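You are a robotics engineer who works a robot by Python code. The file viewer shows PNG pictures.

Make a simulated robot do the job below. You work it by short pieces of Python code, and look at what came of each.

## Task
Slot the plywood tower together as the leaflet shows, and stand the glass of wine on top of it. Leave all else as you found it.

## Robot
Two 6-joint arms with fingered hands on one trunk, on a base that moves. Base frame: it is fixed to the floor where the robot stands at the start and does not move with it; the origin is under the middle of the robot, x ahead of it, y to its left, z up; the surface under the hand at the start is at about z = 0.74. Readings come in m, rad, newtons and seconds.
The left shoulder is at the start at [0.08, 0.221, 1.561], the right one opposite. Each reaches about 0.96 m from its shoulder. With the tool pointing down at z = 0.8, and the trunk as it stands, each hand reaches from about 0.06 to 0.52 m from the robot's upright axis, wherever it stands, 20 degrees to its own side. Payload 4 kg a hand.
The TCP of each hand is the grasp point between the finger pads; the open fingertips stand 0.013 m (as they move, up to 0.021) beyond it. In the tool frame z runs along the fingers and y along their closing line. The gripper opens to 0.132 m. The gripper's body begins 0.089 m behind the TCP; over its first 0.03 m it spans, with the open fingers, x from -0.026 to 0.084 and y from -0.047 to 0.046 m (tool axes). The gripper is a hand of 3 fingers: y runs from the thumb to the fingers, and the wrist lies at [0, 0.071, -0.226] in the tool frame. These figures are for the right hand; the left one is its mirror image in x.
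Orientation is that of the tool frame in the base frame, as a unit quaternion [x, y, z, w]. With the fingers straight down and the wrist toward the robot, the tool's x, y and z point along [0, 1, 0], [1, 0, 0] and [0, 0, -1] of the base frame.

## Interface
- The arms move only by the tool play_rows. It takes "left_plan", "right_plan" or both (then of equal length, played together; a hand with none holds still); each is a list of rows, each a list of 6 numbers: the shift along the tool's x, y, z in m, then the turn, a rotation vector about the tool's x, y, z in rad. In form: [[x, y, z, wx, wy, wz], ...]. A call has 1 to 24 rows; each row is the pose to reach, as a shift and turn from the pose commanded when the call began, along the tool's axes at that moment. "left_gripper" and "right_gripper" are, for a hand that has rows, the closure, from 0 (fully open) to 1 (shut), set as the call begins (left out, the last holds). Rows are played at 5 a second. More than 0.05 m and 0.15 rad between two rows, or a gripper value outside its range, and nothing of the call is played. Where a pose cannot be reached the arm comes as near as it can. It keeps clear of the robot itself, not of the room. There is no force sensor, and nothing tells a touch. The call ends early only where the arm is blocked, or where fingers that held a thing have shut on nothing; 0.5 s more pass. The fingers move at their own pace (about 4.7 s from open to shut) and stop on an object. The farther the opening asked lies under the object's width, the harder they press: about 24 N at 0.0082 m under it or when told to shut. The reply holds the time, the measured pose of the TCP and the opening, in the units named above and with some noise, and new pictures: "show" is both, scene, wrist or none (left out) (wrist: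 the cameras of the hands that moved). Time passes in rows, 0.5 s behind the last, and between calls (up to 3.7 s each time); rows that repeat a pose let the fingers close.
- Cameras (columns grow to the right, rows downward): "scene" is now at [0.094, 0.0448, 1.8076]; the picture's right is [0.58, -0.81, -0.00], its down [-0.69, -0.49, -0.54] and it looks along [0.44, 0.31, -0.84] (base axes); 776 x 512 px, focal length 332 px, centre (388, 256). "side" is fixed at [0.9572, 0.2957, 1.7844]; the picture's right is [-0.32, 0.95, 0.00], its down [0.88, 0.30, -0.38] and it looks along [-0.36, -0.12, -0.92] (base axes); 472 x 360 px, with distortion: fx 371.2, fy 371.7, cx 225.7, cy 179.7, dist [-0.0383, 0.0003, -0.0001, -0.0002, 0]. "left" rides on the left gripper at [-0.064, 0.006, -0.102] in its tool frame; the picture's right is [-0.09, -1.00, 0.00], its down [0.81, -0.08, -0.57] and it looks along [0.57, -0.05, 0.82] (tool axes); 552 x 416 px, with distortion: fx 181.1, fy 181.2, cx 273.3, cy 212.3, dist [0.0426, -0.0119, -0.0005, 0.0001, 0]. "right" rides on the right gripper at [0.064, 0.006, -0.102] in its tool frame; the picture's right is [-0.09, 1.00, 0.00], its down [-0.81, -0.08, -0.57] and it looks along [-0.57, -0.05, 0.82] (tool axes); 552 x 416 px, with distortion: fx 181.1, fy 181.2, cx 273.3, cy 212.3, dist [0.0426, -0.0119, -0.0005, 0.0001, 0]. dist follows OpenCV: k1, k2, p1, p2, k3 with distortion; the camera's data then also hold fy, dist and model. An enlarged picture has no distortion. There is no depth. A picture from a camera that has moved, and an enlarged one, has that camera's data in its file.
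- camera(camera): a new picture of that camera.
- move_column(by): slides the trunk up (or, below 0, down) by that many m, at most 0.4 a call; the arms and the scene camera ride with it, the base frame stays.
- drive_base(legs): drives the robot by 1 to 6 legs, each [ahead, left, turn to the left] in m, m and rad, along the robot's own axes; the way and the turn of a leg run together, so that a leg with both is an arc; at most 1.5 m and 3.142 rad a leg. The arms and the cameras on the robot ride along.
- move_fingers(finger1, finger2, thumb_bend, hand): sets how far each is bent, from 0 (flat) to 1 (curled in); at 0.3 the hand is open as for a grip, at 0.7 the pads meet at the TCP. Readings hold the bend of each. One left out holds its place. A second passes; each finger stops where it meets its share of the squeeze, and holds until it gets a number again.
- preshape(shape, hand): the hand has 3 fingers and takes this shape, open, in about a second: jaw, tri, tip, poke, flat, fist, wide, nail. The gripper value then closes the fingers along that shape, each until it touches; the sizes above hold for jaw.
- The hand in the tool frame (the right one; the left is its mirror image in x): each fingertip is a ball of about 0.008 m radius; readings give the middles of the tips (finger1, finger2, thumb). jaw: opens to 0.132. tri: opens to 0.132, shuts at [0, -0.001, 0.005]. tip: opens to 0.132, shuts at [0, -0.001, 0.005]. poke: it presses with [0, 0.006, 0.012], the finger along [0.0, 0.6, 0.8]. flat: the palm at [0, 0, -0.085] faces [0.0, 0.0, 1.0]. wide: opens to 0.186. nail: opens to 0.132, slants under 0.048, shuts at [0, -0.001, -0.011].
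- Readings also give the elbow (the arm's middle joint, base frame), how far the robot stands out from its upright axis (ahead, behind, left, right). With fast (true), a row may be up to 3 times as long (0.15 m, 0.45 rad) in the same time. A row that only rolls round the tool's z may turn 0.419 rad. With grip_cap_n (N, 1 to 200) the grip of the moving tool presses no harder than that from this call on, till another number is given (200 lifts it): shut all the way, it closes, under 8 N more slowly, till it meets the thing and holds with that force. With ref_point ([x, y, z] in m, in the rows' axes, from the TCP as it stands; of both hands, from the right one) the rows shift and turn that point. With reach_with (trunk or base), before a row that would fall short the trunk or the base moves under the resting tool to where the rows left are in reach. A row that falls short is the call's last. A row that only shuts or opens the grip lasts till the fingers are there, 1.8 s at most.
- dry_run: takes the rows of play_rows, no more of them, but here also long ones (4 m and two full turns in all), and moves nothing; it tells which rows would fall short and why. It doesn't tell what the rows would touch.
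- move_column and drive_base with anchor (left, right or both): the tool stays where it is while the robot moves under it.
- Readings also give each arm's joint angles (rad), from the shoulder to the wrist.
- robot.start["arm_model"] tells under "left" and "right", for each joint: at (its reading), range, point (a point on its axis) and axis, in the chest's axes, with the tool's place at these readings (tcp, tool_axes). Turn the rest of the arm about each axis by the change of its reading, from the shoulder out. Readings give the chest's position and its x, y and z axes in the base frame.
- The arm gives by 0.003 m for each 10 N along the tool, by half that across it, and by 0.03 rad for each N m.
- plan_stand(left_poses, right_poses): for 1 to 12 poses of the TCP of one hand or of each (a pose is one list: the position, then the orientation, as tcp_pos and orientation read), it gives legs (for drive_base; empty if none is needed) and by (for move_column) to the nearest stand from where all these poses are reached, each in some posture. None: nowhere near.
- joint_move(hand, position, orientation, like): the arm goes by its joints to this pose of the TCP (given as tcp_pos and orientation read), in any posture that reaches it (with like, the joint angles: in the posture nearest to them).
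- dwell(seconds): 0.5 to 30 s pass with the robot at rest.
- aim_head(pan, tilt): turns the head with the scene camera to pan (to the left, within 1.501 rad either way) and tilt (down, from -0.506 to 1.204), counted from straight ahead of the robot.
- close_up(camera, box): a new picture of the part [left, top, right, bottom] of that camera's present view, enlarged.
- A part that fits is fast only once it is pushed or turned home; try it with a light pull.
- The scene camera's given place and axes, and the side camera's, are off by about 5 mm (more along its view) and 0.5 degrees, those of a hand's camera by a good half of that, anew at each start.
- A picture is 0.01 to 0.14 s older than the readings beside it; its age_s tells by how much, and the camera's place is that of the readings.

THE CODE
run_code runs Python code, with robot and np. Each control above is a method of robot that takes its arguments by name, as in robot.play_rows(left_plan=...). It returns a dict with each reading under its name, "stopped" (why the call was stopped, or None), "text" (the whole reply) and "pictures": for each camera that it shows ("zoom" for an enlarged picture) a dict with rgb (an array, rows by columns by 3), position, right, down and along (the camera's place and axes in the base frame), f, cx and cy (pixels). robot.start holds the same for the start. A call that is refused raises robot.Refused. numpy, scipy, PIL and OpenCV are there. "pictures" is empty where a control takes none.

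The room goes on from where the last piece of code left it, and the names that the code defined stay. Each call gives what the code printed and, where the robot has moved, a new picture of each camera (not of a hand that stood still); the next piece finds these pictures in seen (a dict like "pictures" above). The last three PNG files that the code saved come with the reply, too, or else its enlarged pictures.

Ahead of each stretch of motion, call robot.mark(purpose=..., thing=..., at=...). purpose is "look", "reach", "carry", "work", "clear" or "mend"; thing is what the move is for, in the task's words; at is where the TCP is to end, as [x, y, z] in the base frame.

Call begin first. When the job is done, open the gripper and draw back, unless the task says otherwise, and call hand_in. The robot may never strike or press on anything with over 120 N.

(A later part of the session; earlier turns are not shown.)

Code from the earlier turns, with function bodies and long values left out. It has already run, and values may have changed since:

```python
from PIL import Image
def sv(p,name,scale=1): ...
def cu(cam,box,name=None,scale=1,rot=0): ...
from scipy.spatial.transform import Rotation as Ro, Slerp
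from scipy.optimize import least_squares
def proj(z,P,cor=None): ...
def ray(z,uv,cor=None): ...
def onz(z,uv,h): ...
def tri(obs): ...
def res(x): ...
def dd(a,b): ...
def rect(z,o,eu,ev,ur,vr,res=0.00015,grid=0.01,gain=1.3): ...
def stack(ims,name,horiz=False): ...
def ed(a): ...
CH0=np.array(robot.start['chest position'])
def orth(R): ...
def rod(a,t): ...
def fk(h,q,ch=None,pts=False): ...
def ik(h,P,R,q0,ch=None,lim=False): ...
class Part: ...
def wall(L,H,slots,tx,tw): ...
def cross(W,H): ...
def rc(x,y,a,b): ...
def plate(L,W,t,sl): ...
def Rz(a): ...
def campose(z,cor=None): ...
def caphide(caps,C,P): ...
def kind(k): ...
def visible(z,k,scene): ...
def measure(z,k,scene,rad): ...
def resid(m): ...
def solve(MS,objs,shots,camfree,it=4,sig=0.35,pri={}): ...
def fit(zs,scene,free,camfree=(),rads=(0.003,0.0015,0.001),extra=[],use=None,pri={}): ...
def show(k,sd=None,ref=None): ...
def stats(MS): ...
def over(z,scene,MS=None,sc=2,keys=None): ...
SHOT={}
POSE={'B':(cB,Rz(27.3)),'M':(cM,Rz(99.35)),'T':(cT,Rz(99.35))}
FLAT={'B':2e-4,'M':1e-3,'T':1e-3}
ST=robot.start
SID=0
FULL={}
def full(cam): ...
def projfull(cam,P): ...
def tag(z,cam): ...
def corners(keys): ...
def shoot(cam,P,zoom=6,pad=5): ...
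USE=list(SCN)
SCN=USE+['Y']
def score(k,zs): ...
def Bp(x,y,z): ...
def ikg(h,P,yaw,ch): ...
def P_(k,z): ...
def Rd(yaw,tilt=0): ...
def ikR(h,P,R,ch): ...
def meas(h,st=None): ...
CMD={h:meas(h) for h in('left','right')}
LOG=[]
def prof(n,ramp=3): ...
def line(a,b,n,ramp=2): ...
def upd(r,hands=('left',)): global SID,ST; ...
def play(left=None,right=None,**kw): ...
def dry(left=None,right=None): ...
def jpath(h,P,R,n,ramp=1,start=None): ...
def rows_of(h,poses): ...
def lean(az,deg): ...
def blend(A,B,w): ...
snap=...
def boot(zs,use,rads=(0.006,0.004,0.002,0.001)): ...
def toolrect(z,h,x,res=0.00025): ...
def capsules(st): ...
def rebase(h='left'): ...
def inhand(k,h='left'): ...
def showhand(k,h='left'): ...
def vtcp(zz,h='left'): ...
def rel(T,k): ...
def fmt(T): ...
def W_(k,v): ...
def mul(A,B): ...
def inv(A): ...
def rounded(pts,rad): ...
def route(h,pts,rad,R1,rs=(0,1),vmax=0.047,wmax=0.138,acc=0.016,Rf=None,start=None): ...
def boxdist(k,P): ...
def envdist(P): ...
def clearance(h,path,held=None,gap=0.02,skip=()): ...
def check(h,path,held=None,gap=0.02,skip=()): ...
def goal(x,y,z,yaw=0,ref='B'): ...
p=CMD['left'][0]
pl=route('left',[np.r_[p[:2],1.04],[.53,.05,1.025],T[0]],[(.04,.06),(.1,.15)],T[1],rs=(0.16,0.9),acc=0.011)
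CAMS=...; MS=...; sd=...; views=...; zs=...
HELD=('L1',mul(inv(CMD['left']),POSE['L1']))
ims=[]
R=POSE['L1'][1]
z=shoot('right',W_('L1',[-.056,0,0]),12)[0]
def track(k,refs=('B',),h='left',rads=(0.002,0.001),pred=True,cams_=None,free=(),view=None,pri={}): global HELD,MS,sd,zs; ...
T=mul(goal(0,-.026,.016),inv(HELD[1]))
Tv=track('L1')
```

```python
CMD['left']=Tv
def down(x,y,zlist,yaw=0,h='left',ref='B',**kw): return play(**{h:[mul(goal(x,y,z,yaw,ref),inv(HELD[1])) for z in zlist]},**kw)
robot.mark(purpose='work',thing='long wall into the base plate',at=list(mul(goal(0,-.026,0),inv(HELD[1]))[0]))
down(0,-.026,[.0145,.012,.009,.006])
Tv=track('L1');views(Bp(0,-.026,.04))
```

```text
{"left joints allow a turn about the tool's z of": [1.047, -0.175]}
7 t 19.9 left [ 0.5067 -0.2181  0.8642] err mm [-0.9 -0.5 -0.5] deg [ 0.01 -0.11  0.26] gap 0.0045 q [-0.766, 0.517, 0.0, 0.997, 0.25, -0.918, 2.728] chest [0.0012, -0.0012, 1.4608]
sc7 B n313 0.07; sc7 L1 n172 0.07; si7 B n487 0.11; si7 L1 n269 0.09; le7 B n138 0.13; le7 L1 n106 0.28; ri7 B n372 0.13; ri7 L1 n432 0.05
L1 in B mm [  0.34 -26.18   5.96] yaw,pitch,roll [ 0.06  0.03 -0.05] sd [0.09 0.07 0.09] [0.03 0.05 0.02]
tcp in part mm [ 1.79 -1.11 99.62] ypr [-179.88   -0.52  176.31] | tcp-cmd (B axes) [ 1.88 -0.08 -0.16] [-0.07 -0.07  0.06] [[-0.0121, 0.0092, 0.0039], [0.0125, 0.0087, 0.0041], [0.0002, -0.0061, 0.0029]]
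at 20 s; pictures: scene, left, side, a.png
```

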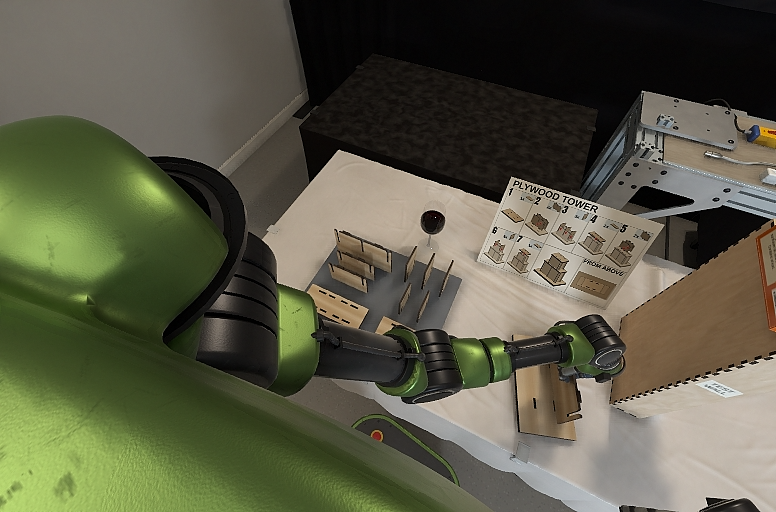

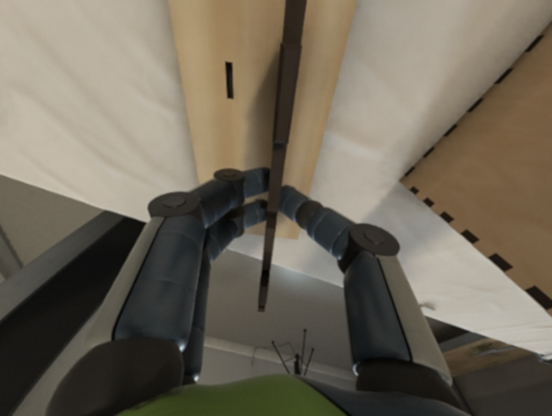

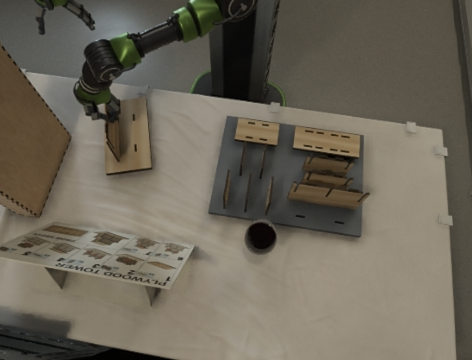

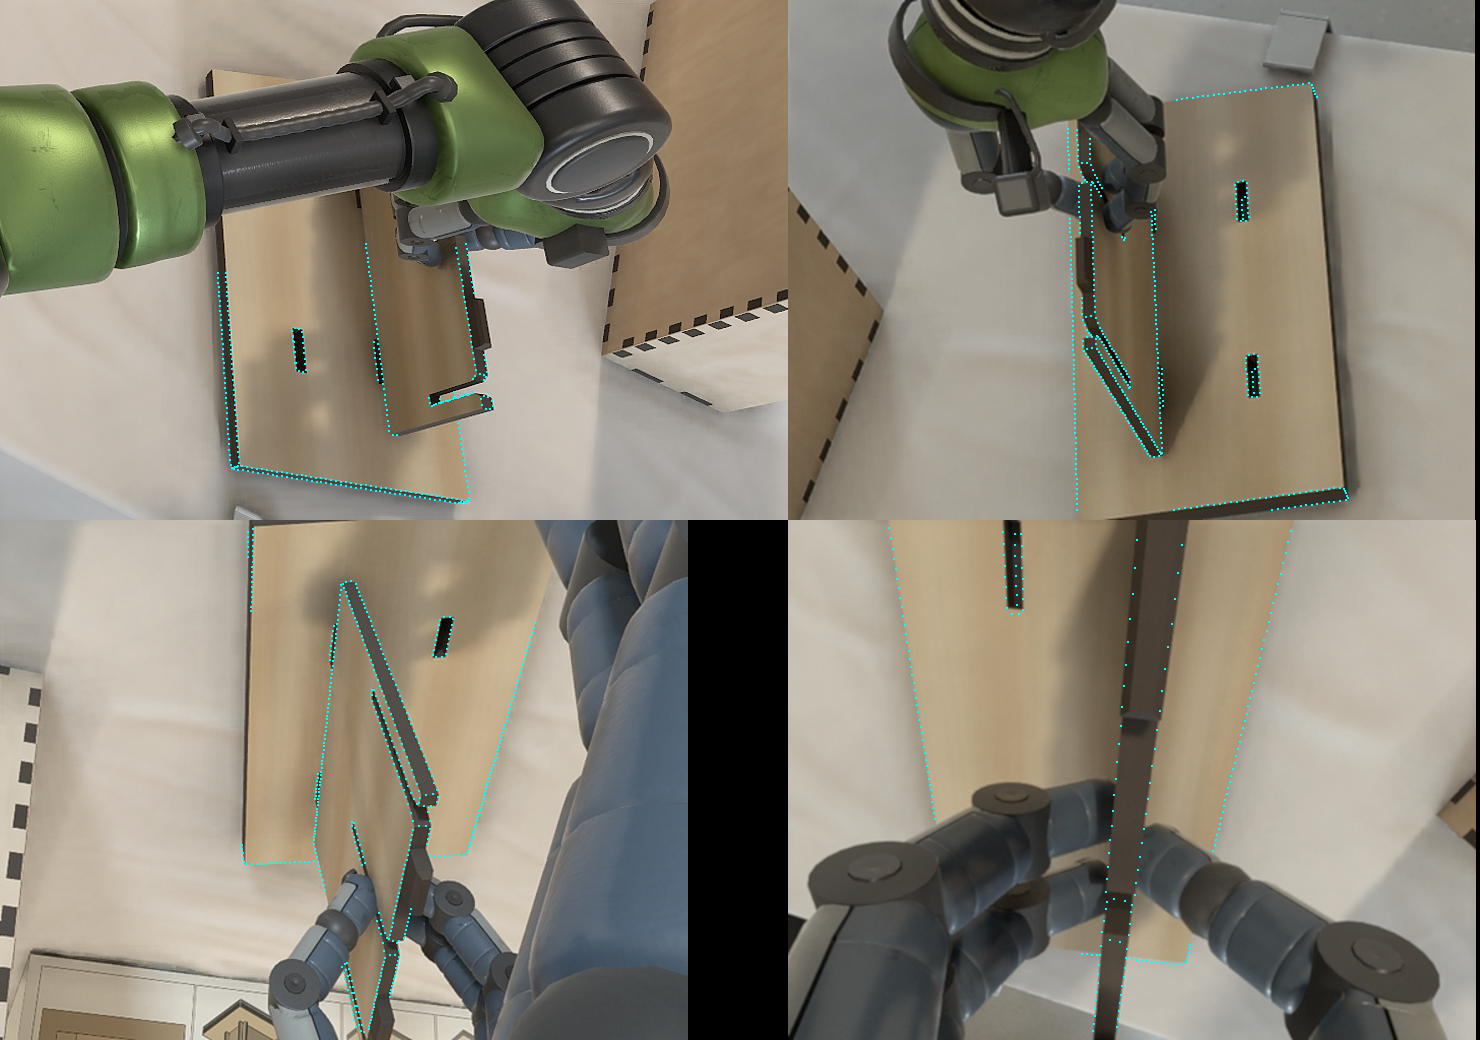

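```python
HELD=('L1',mul(inv(CMD['left']),goal(0,-.026,.006)));H0=HELD
down(0,-.026,[.003,0,-.002,-.004])
POSE['L1']=goal(0,-.026,.001)
Tv=track('L1',pred=False);views(Bp(0,-.026,.04))
```

```text
{"left joints allow a turn about the tool's z of": [1.047, -0.175]}
8 t 20.9 left [ 0.5085 -0.218   0.8588] err mm [ 0.9 -0.4  4.1] deg [-0.07 -0.25  0.14] gap 0.0047 q [-0.766, 0.524, 0.0, 0.963, 0.255, -0.892, 2.719] chest [0.0022, -0.0018, 1.4594]
sc8 B n318 0.08; sc8 L1 n132 0.08; si8 B n487 0.12; si8 L1 n246 0.09; le8 B n155 0.25; le8 L1 n91 0.19; ri8 B n376 0.14; ri8 L1 n464 0.06
L1 in B mm [  0.33 -26.32   0.12] yaw,pitch,roll [-0.01  0.    0.57] sd [0.09 0.07 0.1 ] [0.04 0.05 0.02]
tcp in part mm [ 0.77 -1.03 99.96] ypr [-179.8    -0.55  177.13] | tcp-cmd (B axes) [ 0.8  -1.23  4.33] [-0.28 -0.06  0.08] [[-0.0121, 0.0092, 0.0039], [0.0125, 0.0087, 0.0041], [0.0002, -0.0061, 0.0029]]
at 21 s; pictures: scene, left, side, a.png
```

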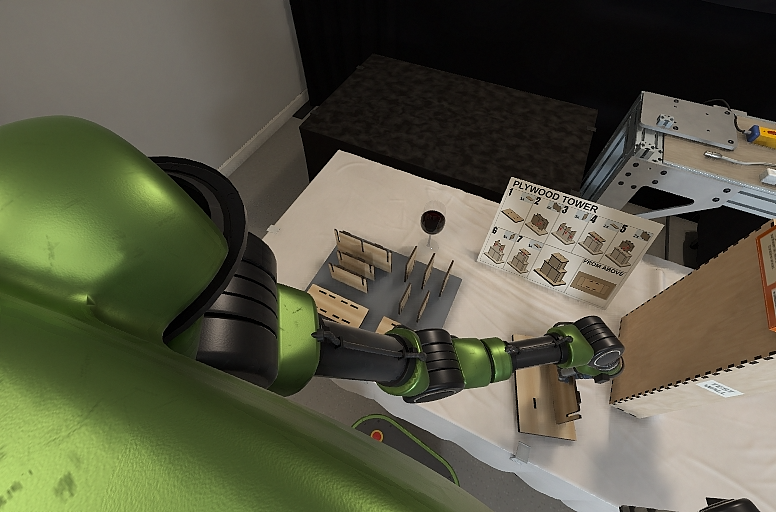

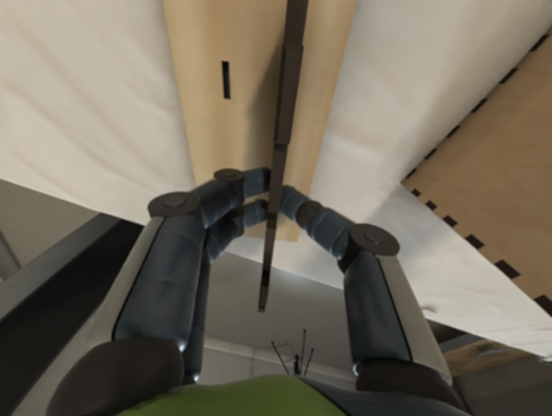

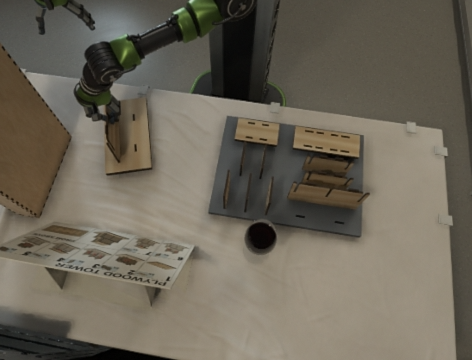

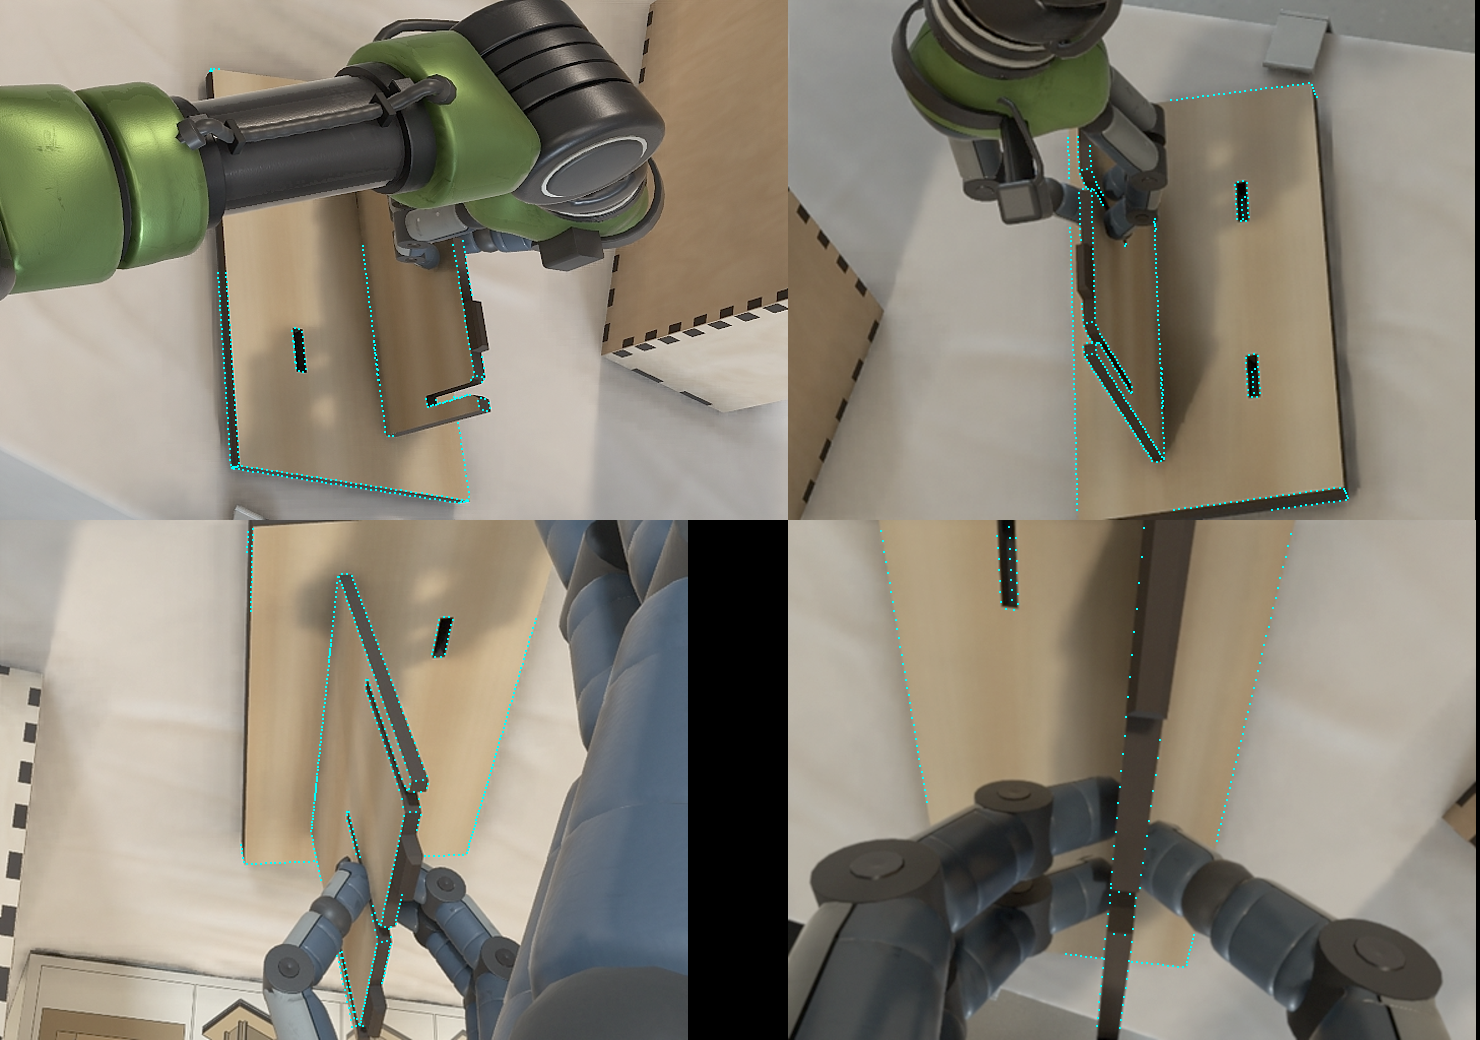

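```python
HELD=H0
down(0,-.026,[-.001,.0012])
POSE['L1']=goal(0,-.026,.0006)
Tv=track('L1',pred=False);Image.new('RGB',(8,8)).save('a.png')
```

```text
{"left joints allow a turn about the tool's z of": [1.047, -0.175]}
9 t 21.5 left [ 0.508  -0.2169  0.8597] err mm [ 0.4  0.7 -0.2] deg [-0.1  -0.14  0.15] gap 0.0046 q [-0.764, 0.517, 0.0, 0.979, 0.253, -0.901, 2.721] chest [0.0025, -0.0024, 1.4598]
sc9 B n303 0.07; sc9 L1 n113 0.09; si9 B n487 0.13; si9 L1 n261 0.15; le9 B n155 0.15; le9 L1 n109 0.27; ri9 B n384 0.15; ri9 L1 n464 0.08
L1 in B mm [  0.5 -25.9   0.1] yaw,pitch,roll [-0.07 -0.05 -0.32] sd [0.09 0.08 0.1 ] [0.04 0.05 0.02]
tcp in part mm [ 0.35 -1.03 99.73] ypr [-179.78   -0.69  176.01] | tcp-cmd (B axes) [ 0.46  0.75 -1.1 ] [-0.05  0.02  0.03] [[-0.0121, 0.0092, 0.0039], [0.0125, 0.0087, 0.0041], [0.0002, -0.0061, 0.0029]]
at 22 s; pictures: scene, side, a.png
```

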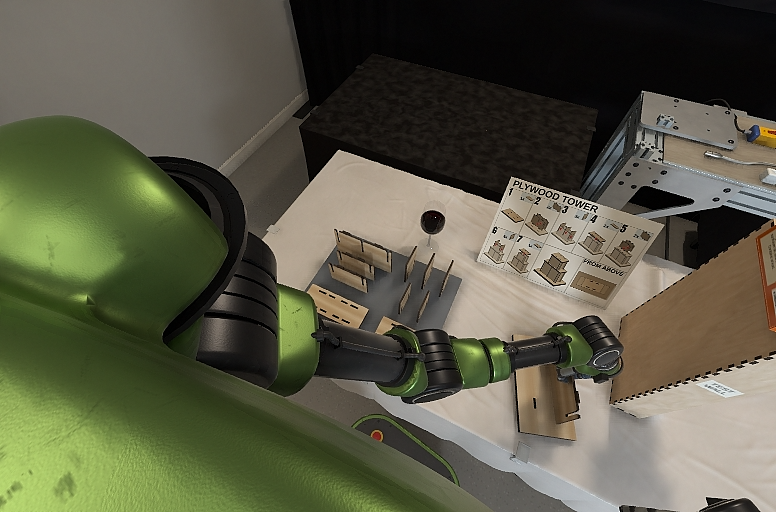

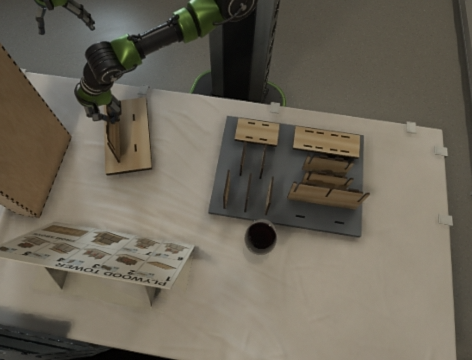

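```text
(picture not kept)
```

```python
def vt(sid): return vtcp([dict(FULL[('left',sid)],shot=('left',sid))])
END={l[0]:l[1]['left'] for l in LOG};STS={0:robot.start,**{l[0]:l[2] for l in LOG}}
START={3:meas('left',STS[2]),4:vt(3),5:END[4],6:vt(5),7:vt(6),8:END[7],9:END[8]}
CH={1:END[1],2:END[2]}
for i in range(3,10): CH[i]=mul(CH[i-1],mul(inv(START[i]),END[i]))
def rx(x):
    X=(x[:3],Ro.from_rotvec(x[3:]).as_matrix());r=[]
    for i in(1,2,3,4,5,6,9):
        a=mul(X,CH[i]);b=vt(i);r.append(np.r_[(b[0]-a[0])*1000,Ro.from_matrix(b[1]@a[1].T).as_rotvec()*57.3*3])
    return np.array(r)
s=least_squares(lambda x:rx(x).ravel(),np.zeros(6),x_scale=1e-3);print(s.x);print((rx(s.x)/[1,1,1,3,3,3]).round(2))
CMD['left']=mul((s.x[:3],Ro.from_rotvec(s.x[3:]).as_matrix()),CH[9])
def Rx(a): return Ro.from_euler('x',a,degrees=True).as_matrix()
def wallgrip(k,zg,tilt=0,x=0): return mul(POSE[k],(np.array([x,-0.0003,zg]),Rx(3.4)@Rd(90,tilt)))
G2=wallgrip('L2',0.102);print(fmt(rel(G2,'L2')))
p=CMD['left'][0]
up=(p+[0,0,.055],CMD['left'][1])
pl=route('left',[np.r_[.49,-.05,.935],np.r_[G2[0][:2],.935],G2[0]],[(.1,.1),(.06,.025)],G2[1],rs=(0.05,0.88),start=up)
c=CMD['left'];CMD['left']=up;clearance('left',pl,None,0.018);CMD['left']=c;print(len(pl),[round(float(ikR('left',p,R,np.array(ST['chest position']))[0]),2) for p,R in pl])
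```

```text
[-0.0015 -0.0013  0.0019  0.0009  0.0017  0.0009]
[[-0.86 -0.06  0.39 -0.09  0.02 -0.22]
 [-0.43 -0.42  0.5  -0.01 -0.01 -0.24]
 [ 0.03 -0.28 -0.31 -0.1   0.25 -0.34]
 [ 0.38 -0.2  -0.21 -0.25 -0.15  0.02]
 [-0.1  -0.79  0.79  0.07  0.11 -0.12]
 [ 0.47  0.44 -0.03 -0.08  0.08 -0.07]
 [ 0.52  1.3  -1.13 -0.13  0.08 -0.04]]
mm [ -0.   -0.3 102. ] ypr [180.    0.  176.6]
clear 16L1* 16L1* 29L1* 59L1* 94L1* 130L1* 141C3* 109C3* 84C3* 64C3* 61C2* 57C2* 53L2* 33L2* 33L2* 26L2* 6L2* 6L2* 6L2*
19 [0.25, 0.27, 0.26, 0.24, 0.21, 0.19, 0.16, 0.14, 0.12, 0.11, 0.1, 0.09, 0.1, 0.11, 0.13, 0.19, 0.23, 0.25, 0.26]
at 22 s; pictures: none, as the robot has not moved
```

```python
def release(h,thing,g,dz,hold=2):
    p,R=CMD[h];robot.mark(purpose='clear',thing=thing,at=list(p+[0,0,dz]))
    play(**{h:[(p,R)]*hold+line((p,R),(p+[0,0,dz],R),4),h+'_gripper':g})
def descend(a,b,fr=(.06,.2,.42,.68,.88,1)): return [blend([a],[b],f)[0] for f in fr]
release('left','first long wall',0.86,0.05)
hv=(G2[0]+[0,0,.045],G2[1])
pl=route('left',[np.r_[.49,-.05,.935],np.r_[G2[0][:2],.935],hv[0]],[(.1,.1),(.07,.025)],G2[1],rs=(0.1,0.95))+descend(hv,G2)
if check('left',pl,None,0.018) and len(pl)<=24 and ST['left_finger_gap']>0.016:
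    robot.mark(purpose='reach',thing='second long wall',at=list(G2[0]))
    play(pl)
    zs=snap(['L1','B'],(('scene',6),('side',6),('right',5)));MS,sd=fit(zs,SCN,['L1'],use=['B','L1']);show('L1',sd,'B')
    zs=snap(['L2','S1','S2'],(('left',2.5),));MS,sd=boot(zs,USE,(0.003,0.002,0.001));stats(MS);print(fmt(rel(vtcp(zs),'L2')))
    Image.new('RGB',(8,8)).save('a.png')
```

```text
{"left joints allow a turn about the tool's z of": [1.396, -0.175]}
10 t 24.2 left [ 0.5073 -0.2182  0.9082] err mm [ 0.2 -0.1 -1.8] deg [-0.18 -0.05  0.07] gap 0.0185 q [-0.766, 0.497, 0.0, 1.154, 0.227, -1.051, 2.768] chest [0.0022, -0.0023, 1.4599]
24 rows; min margin 0.12
clear 12L1* 12L1* 26L1* 57L1* 93L1* 129L1* 141C3* 109C3* 85C3* 64C3* 61C2* 57C2* 54C1* 33L2* 32L2* 28L2* 17L2* 11L2* 9L2* 7L2* 6L2* 6L2* 6L2* 6L2*
every row is in reach
{"left joints allow a turn about the tool's z of": [1.92, -0.175]}
11 t 30.2 left [0.5266 0.4426 0.8628] err mm [-0.2  0.2  0.4] deg [ 0.09  0.03 -0.19] gap 0.0185 q [0.499, 0.166, 0.0, 1.503, 0.23, -1.07, 2.752] chest [0.0013, 0.0013, 1.4607]
L1 in B mm [  0.38 -25.97  -0.02] yaw,pitch,roll [ 0.02 -0.02  0.01] sd [0.06 0.05 0.09] [0.03 0.04 0.02]
le11 M n139 0.15; le11 S1 n210 0.15; le11 S2 n199 0.13; le11 L2 n169 0.21; le11 C1 n82 0.18; le11 D1 n61 0.16; le11 D2 n21 0.06
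mm [  0.25  -0.81 102.28] ypr [179.75  -0.1  176.54]
at 30 s; pictures: scene, left, side, a.png
```

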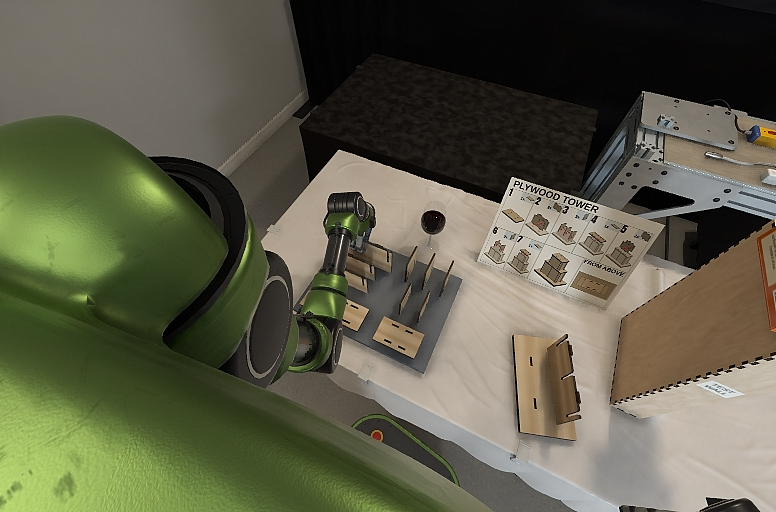

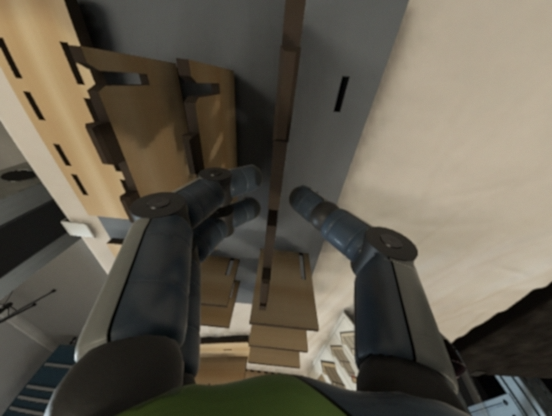

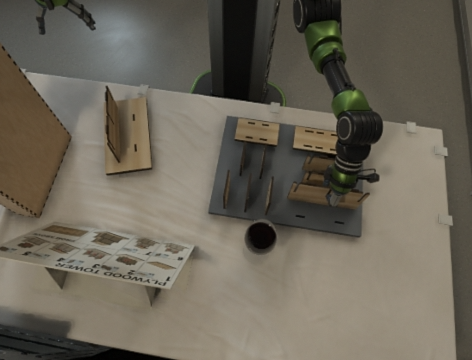

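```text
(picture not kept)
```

```python
def grip(h='left',shift=(0,0,0),n=2,**kw):
    p,R=CMD[h];play(**{h:[(p+np.array(shift),R)]*n,h+'_gripper':1.0},**kw)
def nominal(zg,tilt=0): return inv((np.array([0.0002,-0.0011,zg]),Rx(3.65)@Rd(90,tilt)))
grip(n=3)
FLAT.pop('L2');HELD=('L2',nominal(0.101))
T=mul(goal(0.0003,.026,.02),inv(HELD[1]));p=CMD['left'][0]
pl=route('left',[np.r_[p[:2],1.025],[.5,.06,1.015],T[0]],[(.035,.05),(.1,.15)],T[1],rs=(0.16,0.88),acc=0.011)
if check('left',pl,HELD,0.006) and len(pl)<=24 and 0.003<ST['left_finger_gap']<0.007:
    robot.mark(purpose='carry',thing='second long wall',at=list(mul(goal(0,.026,0),inv(HELD[1]))[0]))
    play(pl)
    Tv=track('L2',('B','L1'),rads=(0.004,0.002,0.001));views(Bp(0,.026,.05))
```

```text
{"left joints allow a turn about the tool's z of": [1.92, -0.175]}
12 t 31.9 left [0.5264 0.4424 0.8624] err mm [-0.4  0.   0. ] deg [ 0.07  0.19 -0.19] gap 0.0025 q [0.501, 0.166, 0.0, 1.501, 0.23, -1.07, 2.751] chest [0.0013, 0.0013, 1.4607]
22 rows; min margin 0.16
clear 0Y 2Y 23Y 43S1 43S1 46C1 42C1 45C1 44C1 39C1 37C1 36C2 30C3 26C3 58C3 105C3 84B 52B 31B 18B 10B 8B
every row is in reach
at 32 s; pictures: scene, left, side
```

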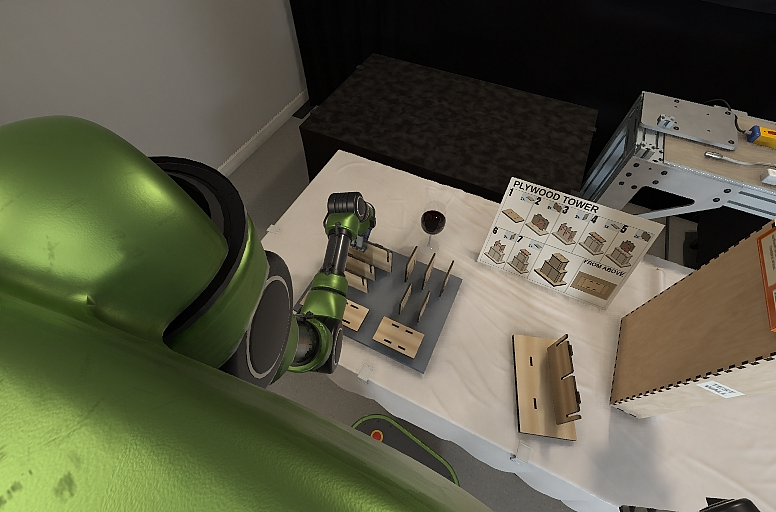

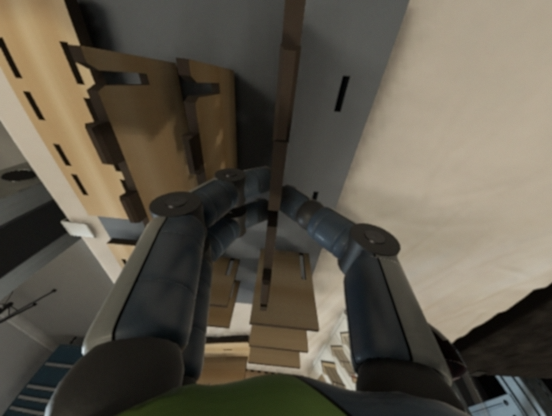

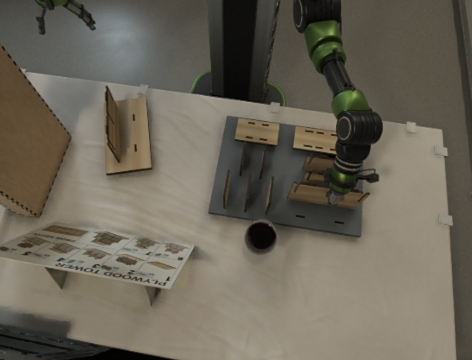

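```python
print(ST['left_fingertips'])
robot.mark(purpose='carry',thing='second long wall',at=list(mul(goal(0,.026,0),inv(HELD[1]))[0]))
play(pl)
Tv=track('L2',('B','L1'),rads=(0.004,0.002,0.001));views(Bp(0,.026,.05))
```

```text
[[-0.0122, 0.0096, 0.0039], [0.0118, 0.0081, 0.0048], [0.0, -0.0077, 0.0028]]
{"left joints allow a turn about the tool's z of": [2.094, -0.175]}
13 t 37.5 left [ 0.4826 -0.1723  0.8824] err mm [-1.4 -1.   2.4] deg [ 0.31 -0.22  0.12] gap 0.003 q [-0.742, 0.349, 0.0, 1.307, 0.234, -1.061, 2.731] chest [0.0019, -0.0013, 1.4599]
sc13 B n306 0.08; sc13 L1 n150 0.10; sc13 L2 n166 0.13; si13 B n436 0.12; si13 L1 n259 0.09; si13 L2 n269 0.14; le13 B n78 0.12; le13 L1 n260 0.12; le13 L2 n117 0.23; ri13 B n263 0.16; ri13 L1 n467 0.06; ri13 L2 n142 0.08
L2 in B mm [ 1.27 23.35 20.98] yaw,pitch,roll [ 0.69 -1.36 -1.05] sd [0.1  0.08 0.11] [0.05 0.07 0.02]
tcp in part mm [  0.21  -0.54 101.23] ypr [179.15  -1.22 175.12] | tcp-cmd (B axes) [-1.43 -0.25  1.19] [ 0.2  -0.15 -0.18] [[-0.0122, 0.0096, 0.0039], [0.0118, 0.0081, 0.0048], [0.0, -0.0077, 0.0028]]
at 37 s; pictures: scene, left, side, a.png
```

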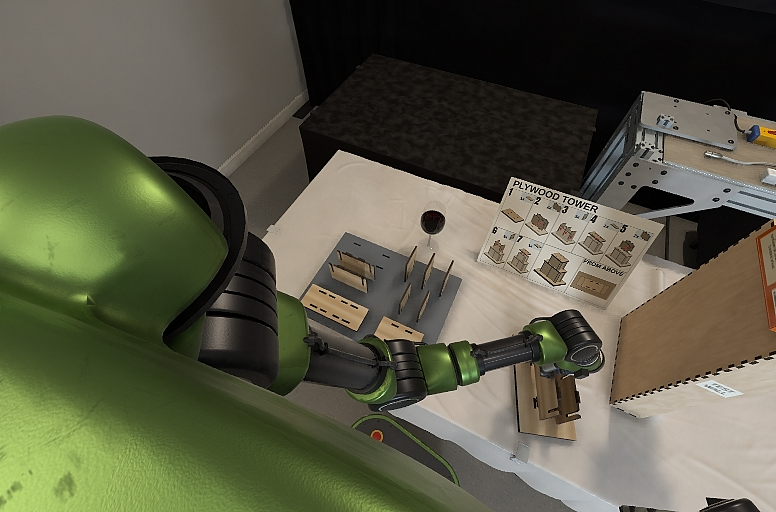

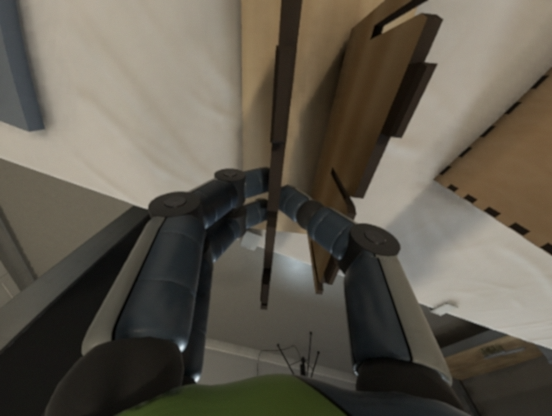

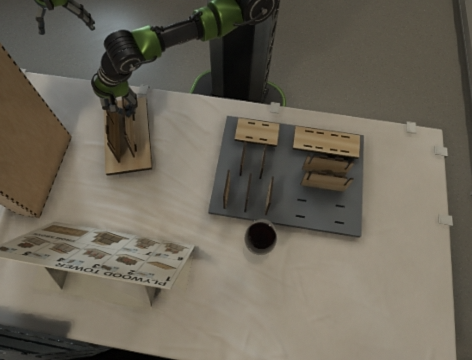

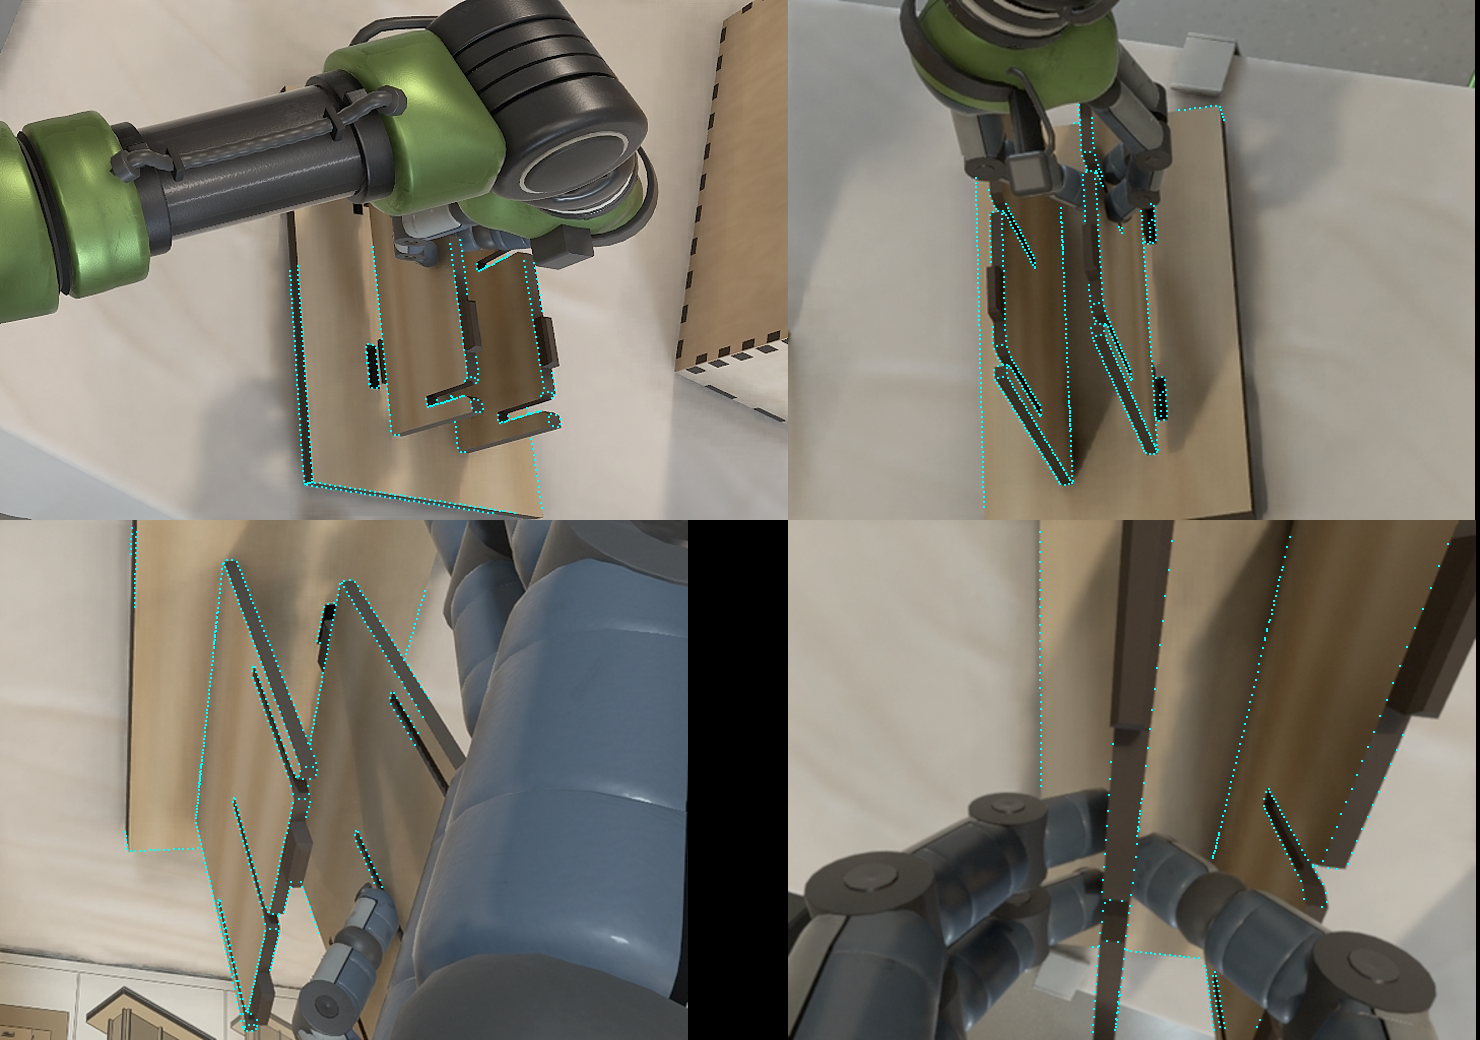

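```python
def hold(k,h='left'):
    global HELD;HELD=(k,mul(inv(CMD[h]),POSE[k]))
def nopic(): Image.new('RGB',(8,8)).save('a.png')
hold('L2')
play(line(CMD['left'],mul(goal(0.0003,.026,.0145),inv(HELD[1])),3))
Tv=track('L2',('B','L1'));nopic()
```

```text
{"left joints allow a turn about the tool's z of": [1.745, -0.175]}
14 t 38.4 left [ 0.4838 -0.1686  0.8736] err mm [-1.1  1.3  0.1] deg [ 0.16 -0.2  -0.11] gap 0.003 q [-0.726, 0.363, 0.0, 1.262, 0.267, -1.063, 2.702] chest [0.002, -0.0013, 1.4599]
sc14 B n303 0.07; sc14 L1 n171 0.08; sc14 L2 n166 0.09; si14 B n405 0.13; si14 L1 n230 0.08; si14 L2 n261 0.08; le14 B n100 0.17; le14 L1 n497 0.12; le14 L2 n232 0.17; ri14 B n273 0.16; ri14 L1 n482 0.06; ri14 L2 n154 0.05
L2 in B mm [ 1.66 27.53 12.74] yaw,pitch,roll [ 0.09 -0.02 -0.11] sd [0.09 0.07 0.1 ] [0.04 0.06 0.02]
tcp in part mm [  0.2   -0.56 101.19] ypr [179.1   -1.21 175.11] | tcp-cmd (B axes) [-0.09  1.43 -0.58] [ 0.1  -0.18 -0.14] [[-0.0122, 0.0096, 0.0039], [0.0118, 0.0081, 0.0048], [0.0, -0.0077, 0.0028]]
at 38 s; pictures: scene, left, side, a.png
```

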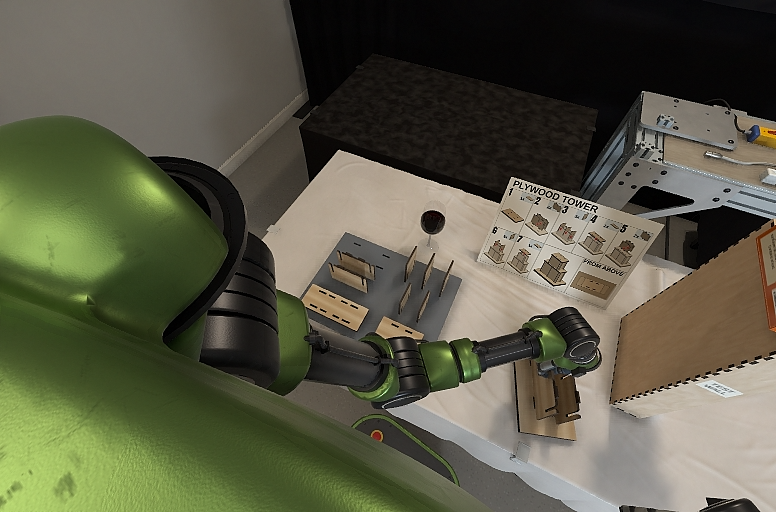

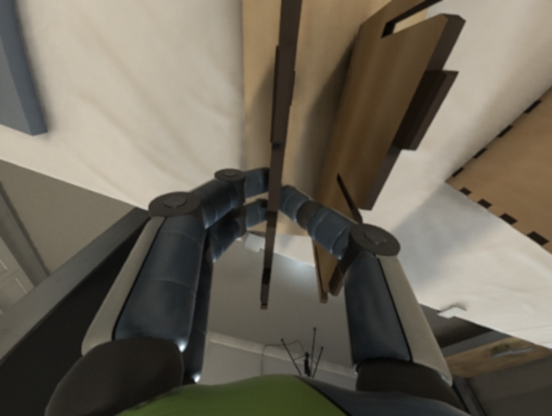

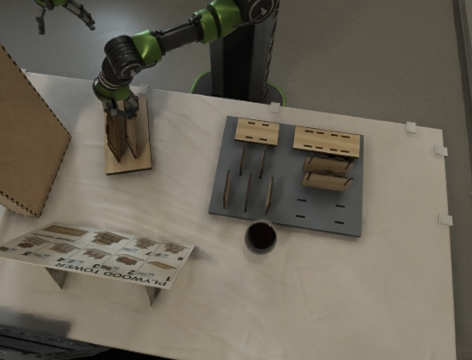

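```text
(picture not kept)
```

```python
hold('L2')
robot.mark(purpose='work',thing='second long wall into the base plate',at=list(mul(goal(0,.026,0),inv(HELD[1]))[0]))
down(0.0003,.0261,[.0128,.012,.010,.007])
Tv=track('L2',('B','L1'));nopic()
```

```text
{"left joints allow a turn about the tool's z of": [1.745, -0.175]}
15 t 39.5 left [ 0.4853 -0.1707  0.8675] err mm [ 0.9  1.3 -0.3] deg [ 0.08 -0.26 -0.01] gap 0.003 q [-0.73, 0.372, 0.0, 1.232, 0.267, -1.044, 2.7] chest [0.0019, -0.0013, 1.4599]
sc15 B n281 0.07; sc15 L1 n169 0.08; sc15 L2 n161 0.08; si15 B n428 0.12; si15 L1 n229 0.08; si15 L2 n242 0.08; le15 B n102 0.16; le15 L1 n471 0.13; le15 L2 n186 0.18; ri15 B n276 0.16; ri15 L1 n498 0.06; ri15 L2 n183 0.05
L2 in B mm [ 0.48 25.68  7.04] yaw,pitch,roll [0.02 0.09 0.4 ] sd [0.09 0.08 0.09] [0.04 0.06 0.02]
tcp in part mm [  0.11  -0.53 101.19] ypr [179.14  -1.1  175.59] | tcp-cmd (B axes) [ 0.16  0.35 -0.54] [ 0.01 -0.2  -0.06] [[-0.0122, 0.0096, 0.0039], [0.0118, 0.0081, 0.0048], [0.0, -0.0077, 0.0028]]
at 40 s; pictures: scene, left, side, a.png
```

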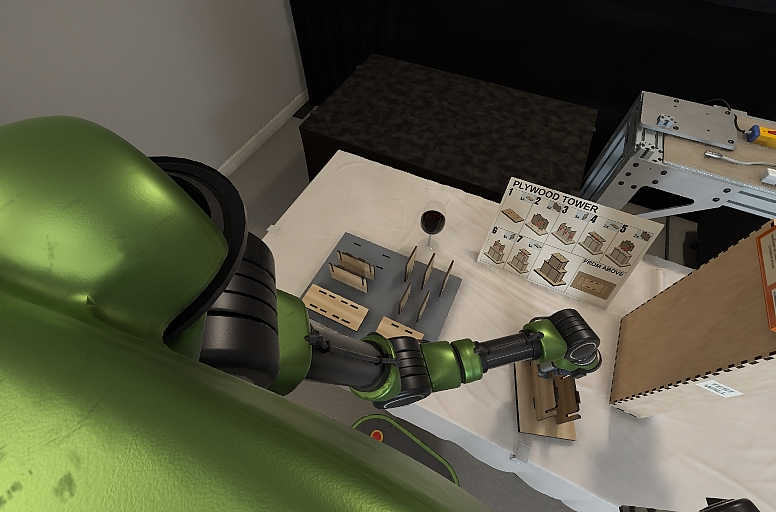

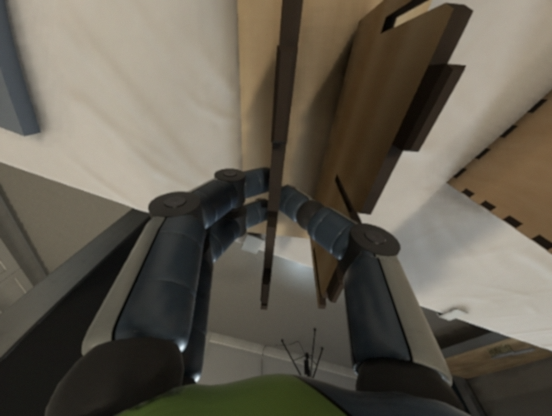

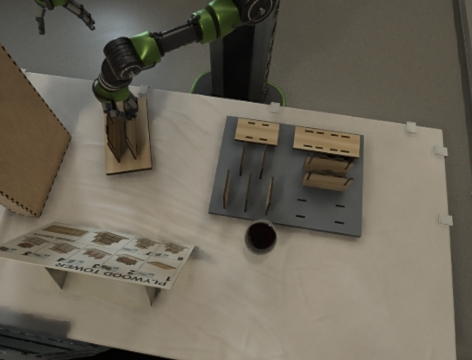

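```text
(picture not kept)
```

```python
down(0.0003,.0270,[.004,.001,-.001,-.0025])
POSE['L2']=goal(0,.026,0)
Tv=track('L2',('B','L1'),pred=False);nopic()
for k in('C1','C2','C3','D1','D2'): POSE[k]=mul(POSE[k],(np.zeros(3),Rz(180)))
def mg(h,T,d):
    m,q=ikR(h,T[0],T[1],CH0+d);return '%5.2f'%m
for nm,h,flip in(('La','left',0),('Lb','left',180),('Rb','right',180)):
  for tl in((0,-8,-14) if nm=='La' else (0,)):
    for d in([0,0,-.04],[0,0,-.07],[0,0,-.1],[0,0,-.13],[0,0,-.2],[0,0,-.25]):
        H=mul(inv(nominal(.111,tl)),(np.zeros(3),np.eye(3)));F=(np.zeros(3),Rz(flip))
        print(nm,tl,d,'pick',[mg(h,mul(mul((POSE[k][0]+[0,0,z],POSE[k][1]),F),H),d) for k in('C1','C3') for z in(0,.05)],'place',[mg(h,mul(goal(x,0,z,-90+flip),H),d) for x in(-.088,0,.088) for z in(0,.13)])
```

```text
{"left joints allow a turn about the tool's z of": [1.571, -0.175]}
16 t 40.6 left [ 0.4842 -0.1702  0.8599] err mm [ 1.  -0.3  2.2] deg [-0.19 -0.29  0.08] gap 0.0028 q [-0.728, 0.365, 0.0, 1.22, 0.274, -1.016, 2.69] chest [0.0026, -0.001, 1.4601]
sc16 B n287 0.08; sc16 L1 n142 0.07; sc16 L2 n139 0.11; si16 B n422 0.13; si16 L1 n227 0.07; si16 L2 n237 0.13; le16 B n96 0.18; le16 L1 n434 0.12; le16 L2 n139 0.17; ri16 B n281 0.18; ri16 L1 n502 0.06; ri16 L2 n219 0.05
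L2 in B mm [ 0.49 26.08 -0.06] yaw,pitch,roll [ 0.16 -0.07  0.03] sd [0.09 0.09 0.1 ] [0.05 0.06 0.02]
tcp in part mm [  0.11  -0.44 101.19] ypr [179.01  -1.12 175.8 ] | tcp-cmd (B axes) [ 0.07 -0.88  2.44] [-0.18 -0.05  0.03] [[-0.0122, 0.0096, 0.0039], [0.0118, 0.0081, 0.0048], [0.0, -0.0077, 0.0028]]
La 0 [0, 0, -0.04] pick [' 0.52', ' 0.39', ' 0.54', ' 0.53'] place [' 0.03', ' 0.18', '-0.39', ' 0.16', '-0.65', ' 0.15']
La 0 [0, 0, -0.07] pick [' 0.44', ' 0.32', ' 0.59', ' 0.46'] place [' 0.28', ' 0.11', '-0.22', ' 0.09', '-0.52', ' 0.13']
La 0 [0, 0, -0.1] pick [' 0.37', ' 0.25', ' 0.51', ' 0.39'] place [' 0.36', ' 0.05', ' 0.18', ' 0.02', '-0.40', ' 0.05']
La 0 [0, 0, -0.13] pick [' 0.29', ' 0.18', ' 0.44', ' 0.32'] place [' 0.28', '-0.01', ' 0.27', '-0.04', '-0.28', '-0.02']
La 0 [0, 0, -0.2] pick [' 0.14', ' 0.03', ' 0.28', ' 0.17'] place [' 0.11', '-0.13', ' 0.09', '-0.16', ' 0.13', '-0.15']
La 0 [0, 0, -0.25] pick [' 0.03', '-0.06', ' 0.17', ' 0.07'] place [' 0.01', '-0.21', '-0.02', '-0.24', ' 0.00', '-0.23']
La -8 [0, 0, -0.04] pick [' 0.59', ' 0.47', ' 0.69', ' 0.62'] place [' 0.34', ' 0.23', ' 0.01', ' 0.19', '-0.49', ' 0.21']
La -8 [0, 0, -0.07] pick [' 0.51', ' 0.39', ' 0.67', ' 0.55'] place [' 0.48', ' 0.17', ' 0.27', ' 0.13', '-0.35', ' 0.14']
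La -8 [0, 0, -0.1] pick [' 0.44', ' 0.33', ' 0.59', ' 0.47'] place [' 0.40', ' 0.11', ' 0.37', ' 0.07', '-0.03', ' 0.07']
La -8 [0, 0, -0.13] pick [' 0.37', ' 0.26', ' 0.52', ' 0.41'] place [' 0.33', ' 0.05', ' 0.29', ' 0.01', ' 0.22', ' 0.00']
La -8 [0, 0, -0.2] pick [' 0.22', ' 0.11', ' 0.36', ' 0.25'] place [' 0.17', '-0.07', ' 0.13', '-0.12', ' 0.14', '-0.12']
La -8 [0, 0, -0.25] pick [' 0.11', ' 0.01', ' 0.25', ' 0.14'] place [' 0.07', '-0.15', ' 0.03', '-0.19', ' 0.03', '-0.20']
La -14 [0, 0, -0.04] pick [' 0.65', ' 0.53', ' 0.77', ' 0.69'] place [' 0.47', ' 0.29', ' 0.23', ' 0.23', '-0.38', ' 0.23']
La -14 [0, 0, -0.07] pick [' 0.58', ' 0.46', ' 0.74', ' 0.62'] place [' 0.52', ' 0.22', ' 0.41', ' 0.17', '-0.08', ' 0.16']
La -14 [0, 0, -0.1] pick [' 0.51', ' 0.39', ' 0.67', ' 0.55'] place [' 0.45', ' 0.16', ' 0.40', ' 0.11', ' 0.21', ' 0.10']
La -14 [0, 0, -0.13] pick [' 0.44', ' 0.33', ' 0.60', ' 0.48'] place [' 0.38', ' 0.10', ' 0.33', ' 0.05', ' 0.33', ' 0.04']
La -14 [0, 0, -0.2] pick [' 0.28', ' 0.18', ' 0.43', ' 0.32'] place [' 0.22', '-0.02', ' 0.17', '-0.07', ' 0.16', '-0.09']
La -14 [0, 0, -0.25] pick [' 0.18', ' 0.07', ' 0.32', ' 0.21'] place [' 0.12', '-0.10', ' 0.07', '-0.15', ' 0.06', '-0.16']
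Lb 0 [0, 0, -0.04] pick [' 0.51', ' 0.38', ' 0.38', ' 0.29'] place [' 0.25', ' 0.34', ' 0.11', ' 0.45', '-0.33', ' 0.56']
Lb 0 [0, 0, -0.07] pick [' 0.43', ' 0.30', ' 0.34', ' 0.21'] place [' 0.42', ' 0.28', ' 0.33', ' 0.39', ' 0.05', ' 0.52']
Lb 0 [0, 0, -0.1] pick [' 0.35', ' 0.23', ' 0.26', ' 0.13'] place [' 0.51', ' 0.22', ' 0.47', ' 0.32', ' 0.27', ' 0.45']
Lb 0 [0, 0, -0.13] pick [' 0.28', ' 0.17', ' 0.18', ' 0.07'] place [' 0.44', ' 0.16', ' 0.55', ' 0.26', ' 0.42', ' 0.38']
Lb 0 [0, 0, -0.2] pick [' 0.12', ' 0.02', ' 0.02', '-0.08'] place [' 0.28', ' 0.03', ' 0.39', ' 0.13', ' 0.52', ' 0.25']
Lb 0 [0, 0, -0.25] pick [' 0.02', '-0.08', '-0.08', '-0.17'] place [' 0.18', '-0.06', ' 0.28', ' 0.04', ' 0.41', ' 0.16']
Rb 0 [0, 0, -0.04] pick ['-1.01', '-0.78', '-0.59', '-0.36'] place [' 0.58', ' 0.42', ' 0.43', ' 0.31', ' 0.34', ' 0.23']
Rb 0 [0, 0, -0.07] pick ['-0.87', '-0.66', '-0.45', '-0.07'] place [' 0.54', ' 0.35', ' 0.39', ' 0.28', ' 0.31', ' 0.21']
Rb 0 [0, 0, -0.1] pick ['-0.74', '-0.54', '-0.31', ' 0.19'] place [' 0.51', ' 0.29', ' 0.37', ' 0.26', ' 0.28', ' 0.20']
Rb 0 [0, 0, -0.13] pick ['-0.62', '-0.44', ' 0.05', ' 0.34'] place [' 0.47', ' 0.23', ' 0.34', ' 0.23', ' 0.26', ' 0.18']
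Rb 0 [0, 0, -0.2] pick ['-0.37', '-0.09', ' 0.42', ' 0.52'] place [' 0.35', ' 0.11', ' 0.28', ' 0.17', ' 0.21', ' 0.14']
Rb 0 [0, 0, -0.25] pick ['-0.09', ' 0.18', ' 0.52', ' 0.42'] place [' 0.25', '-0.06', ' 0.24', ' 0.04', ' 0.18', ' 0.11']
at 41 s; pictures: scene, left, side, a.png
```

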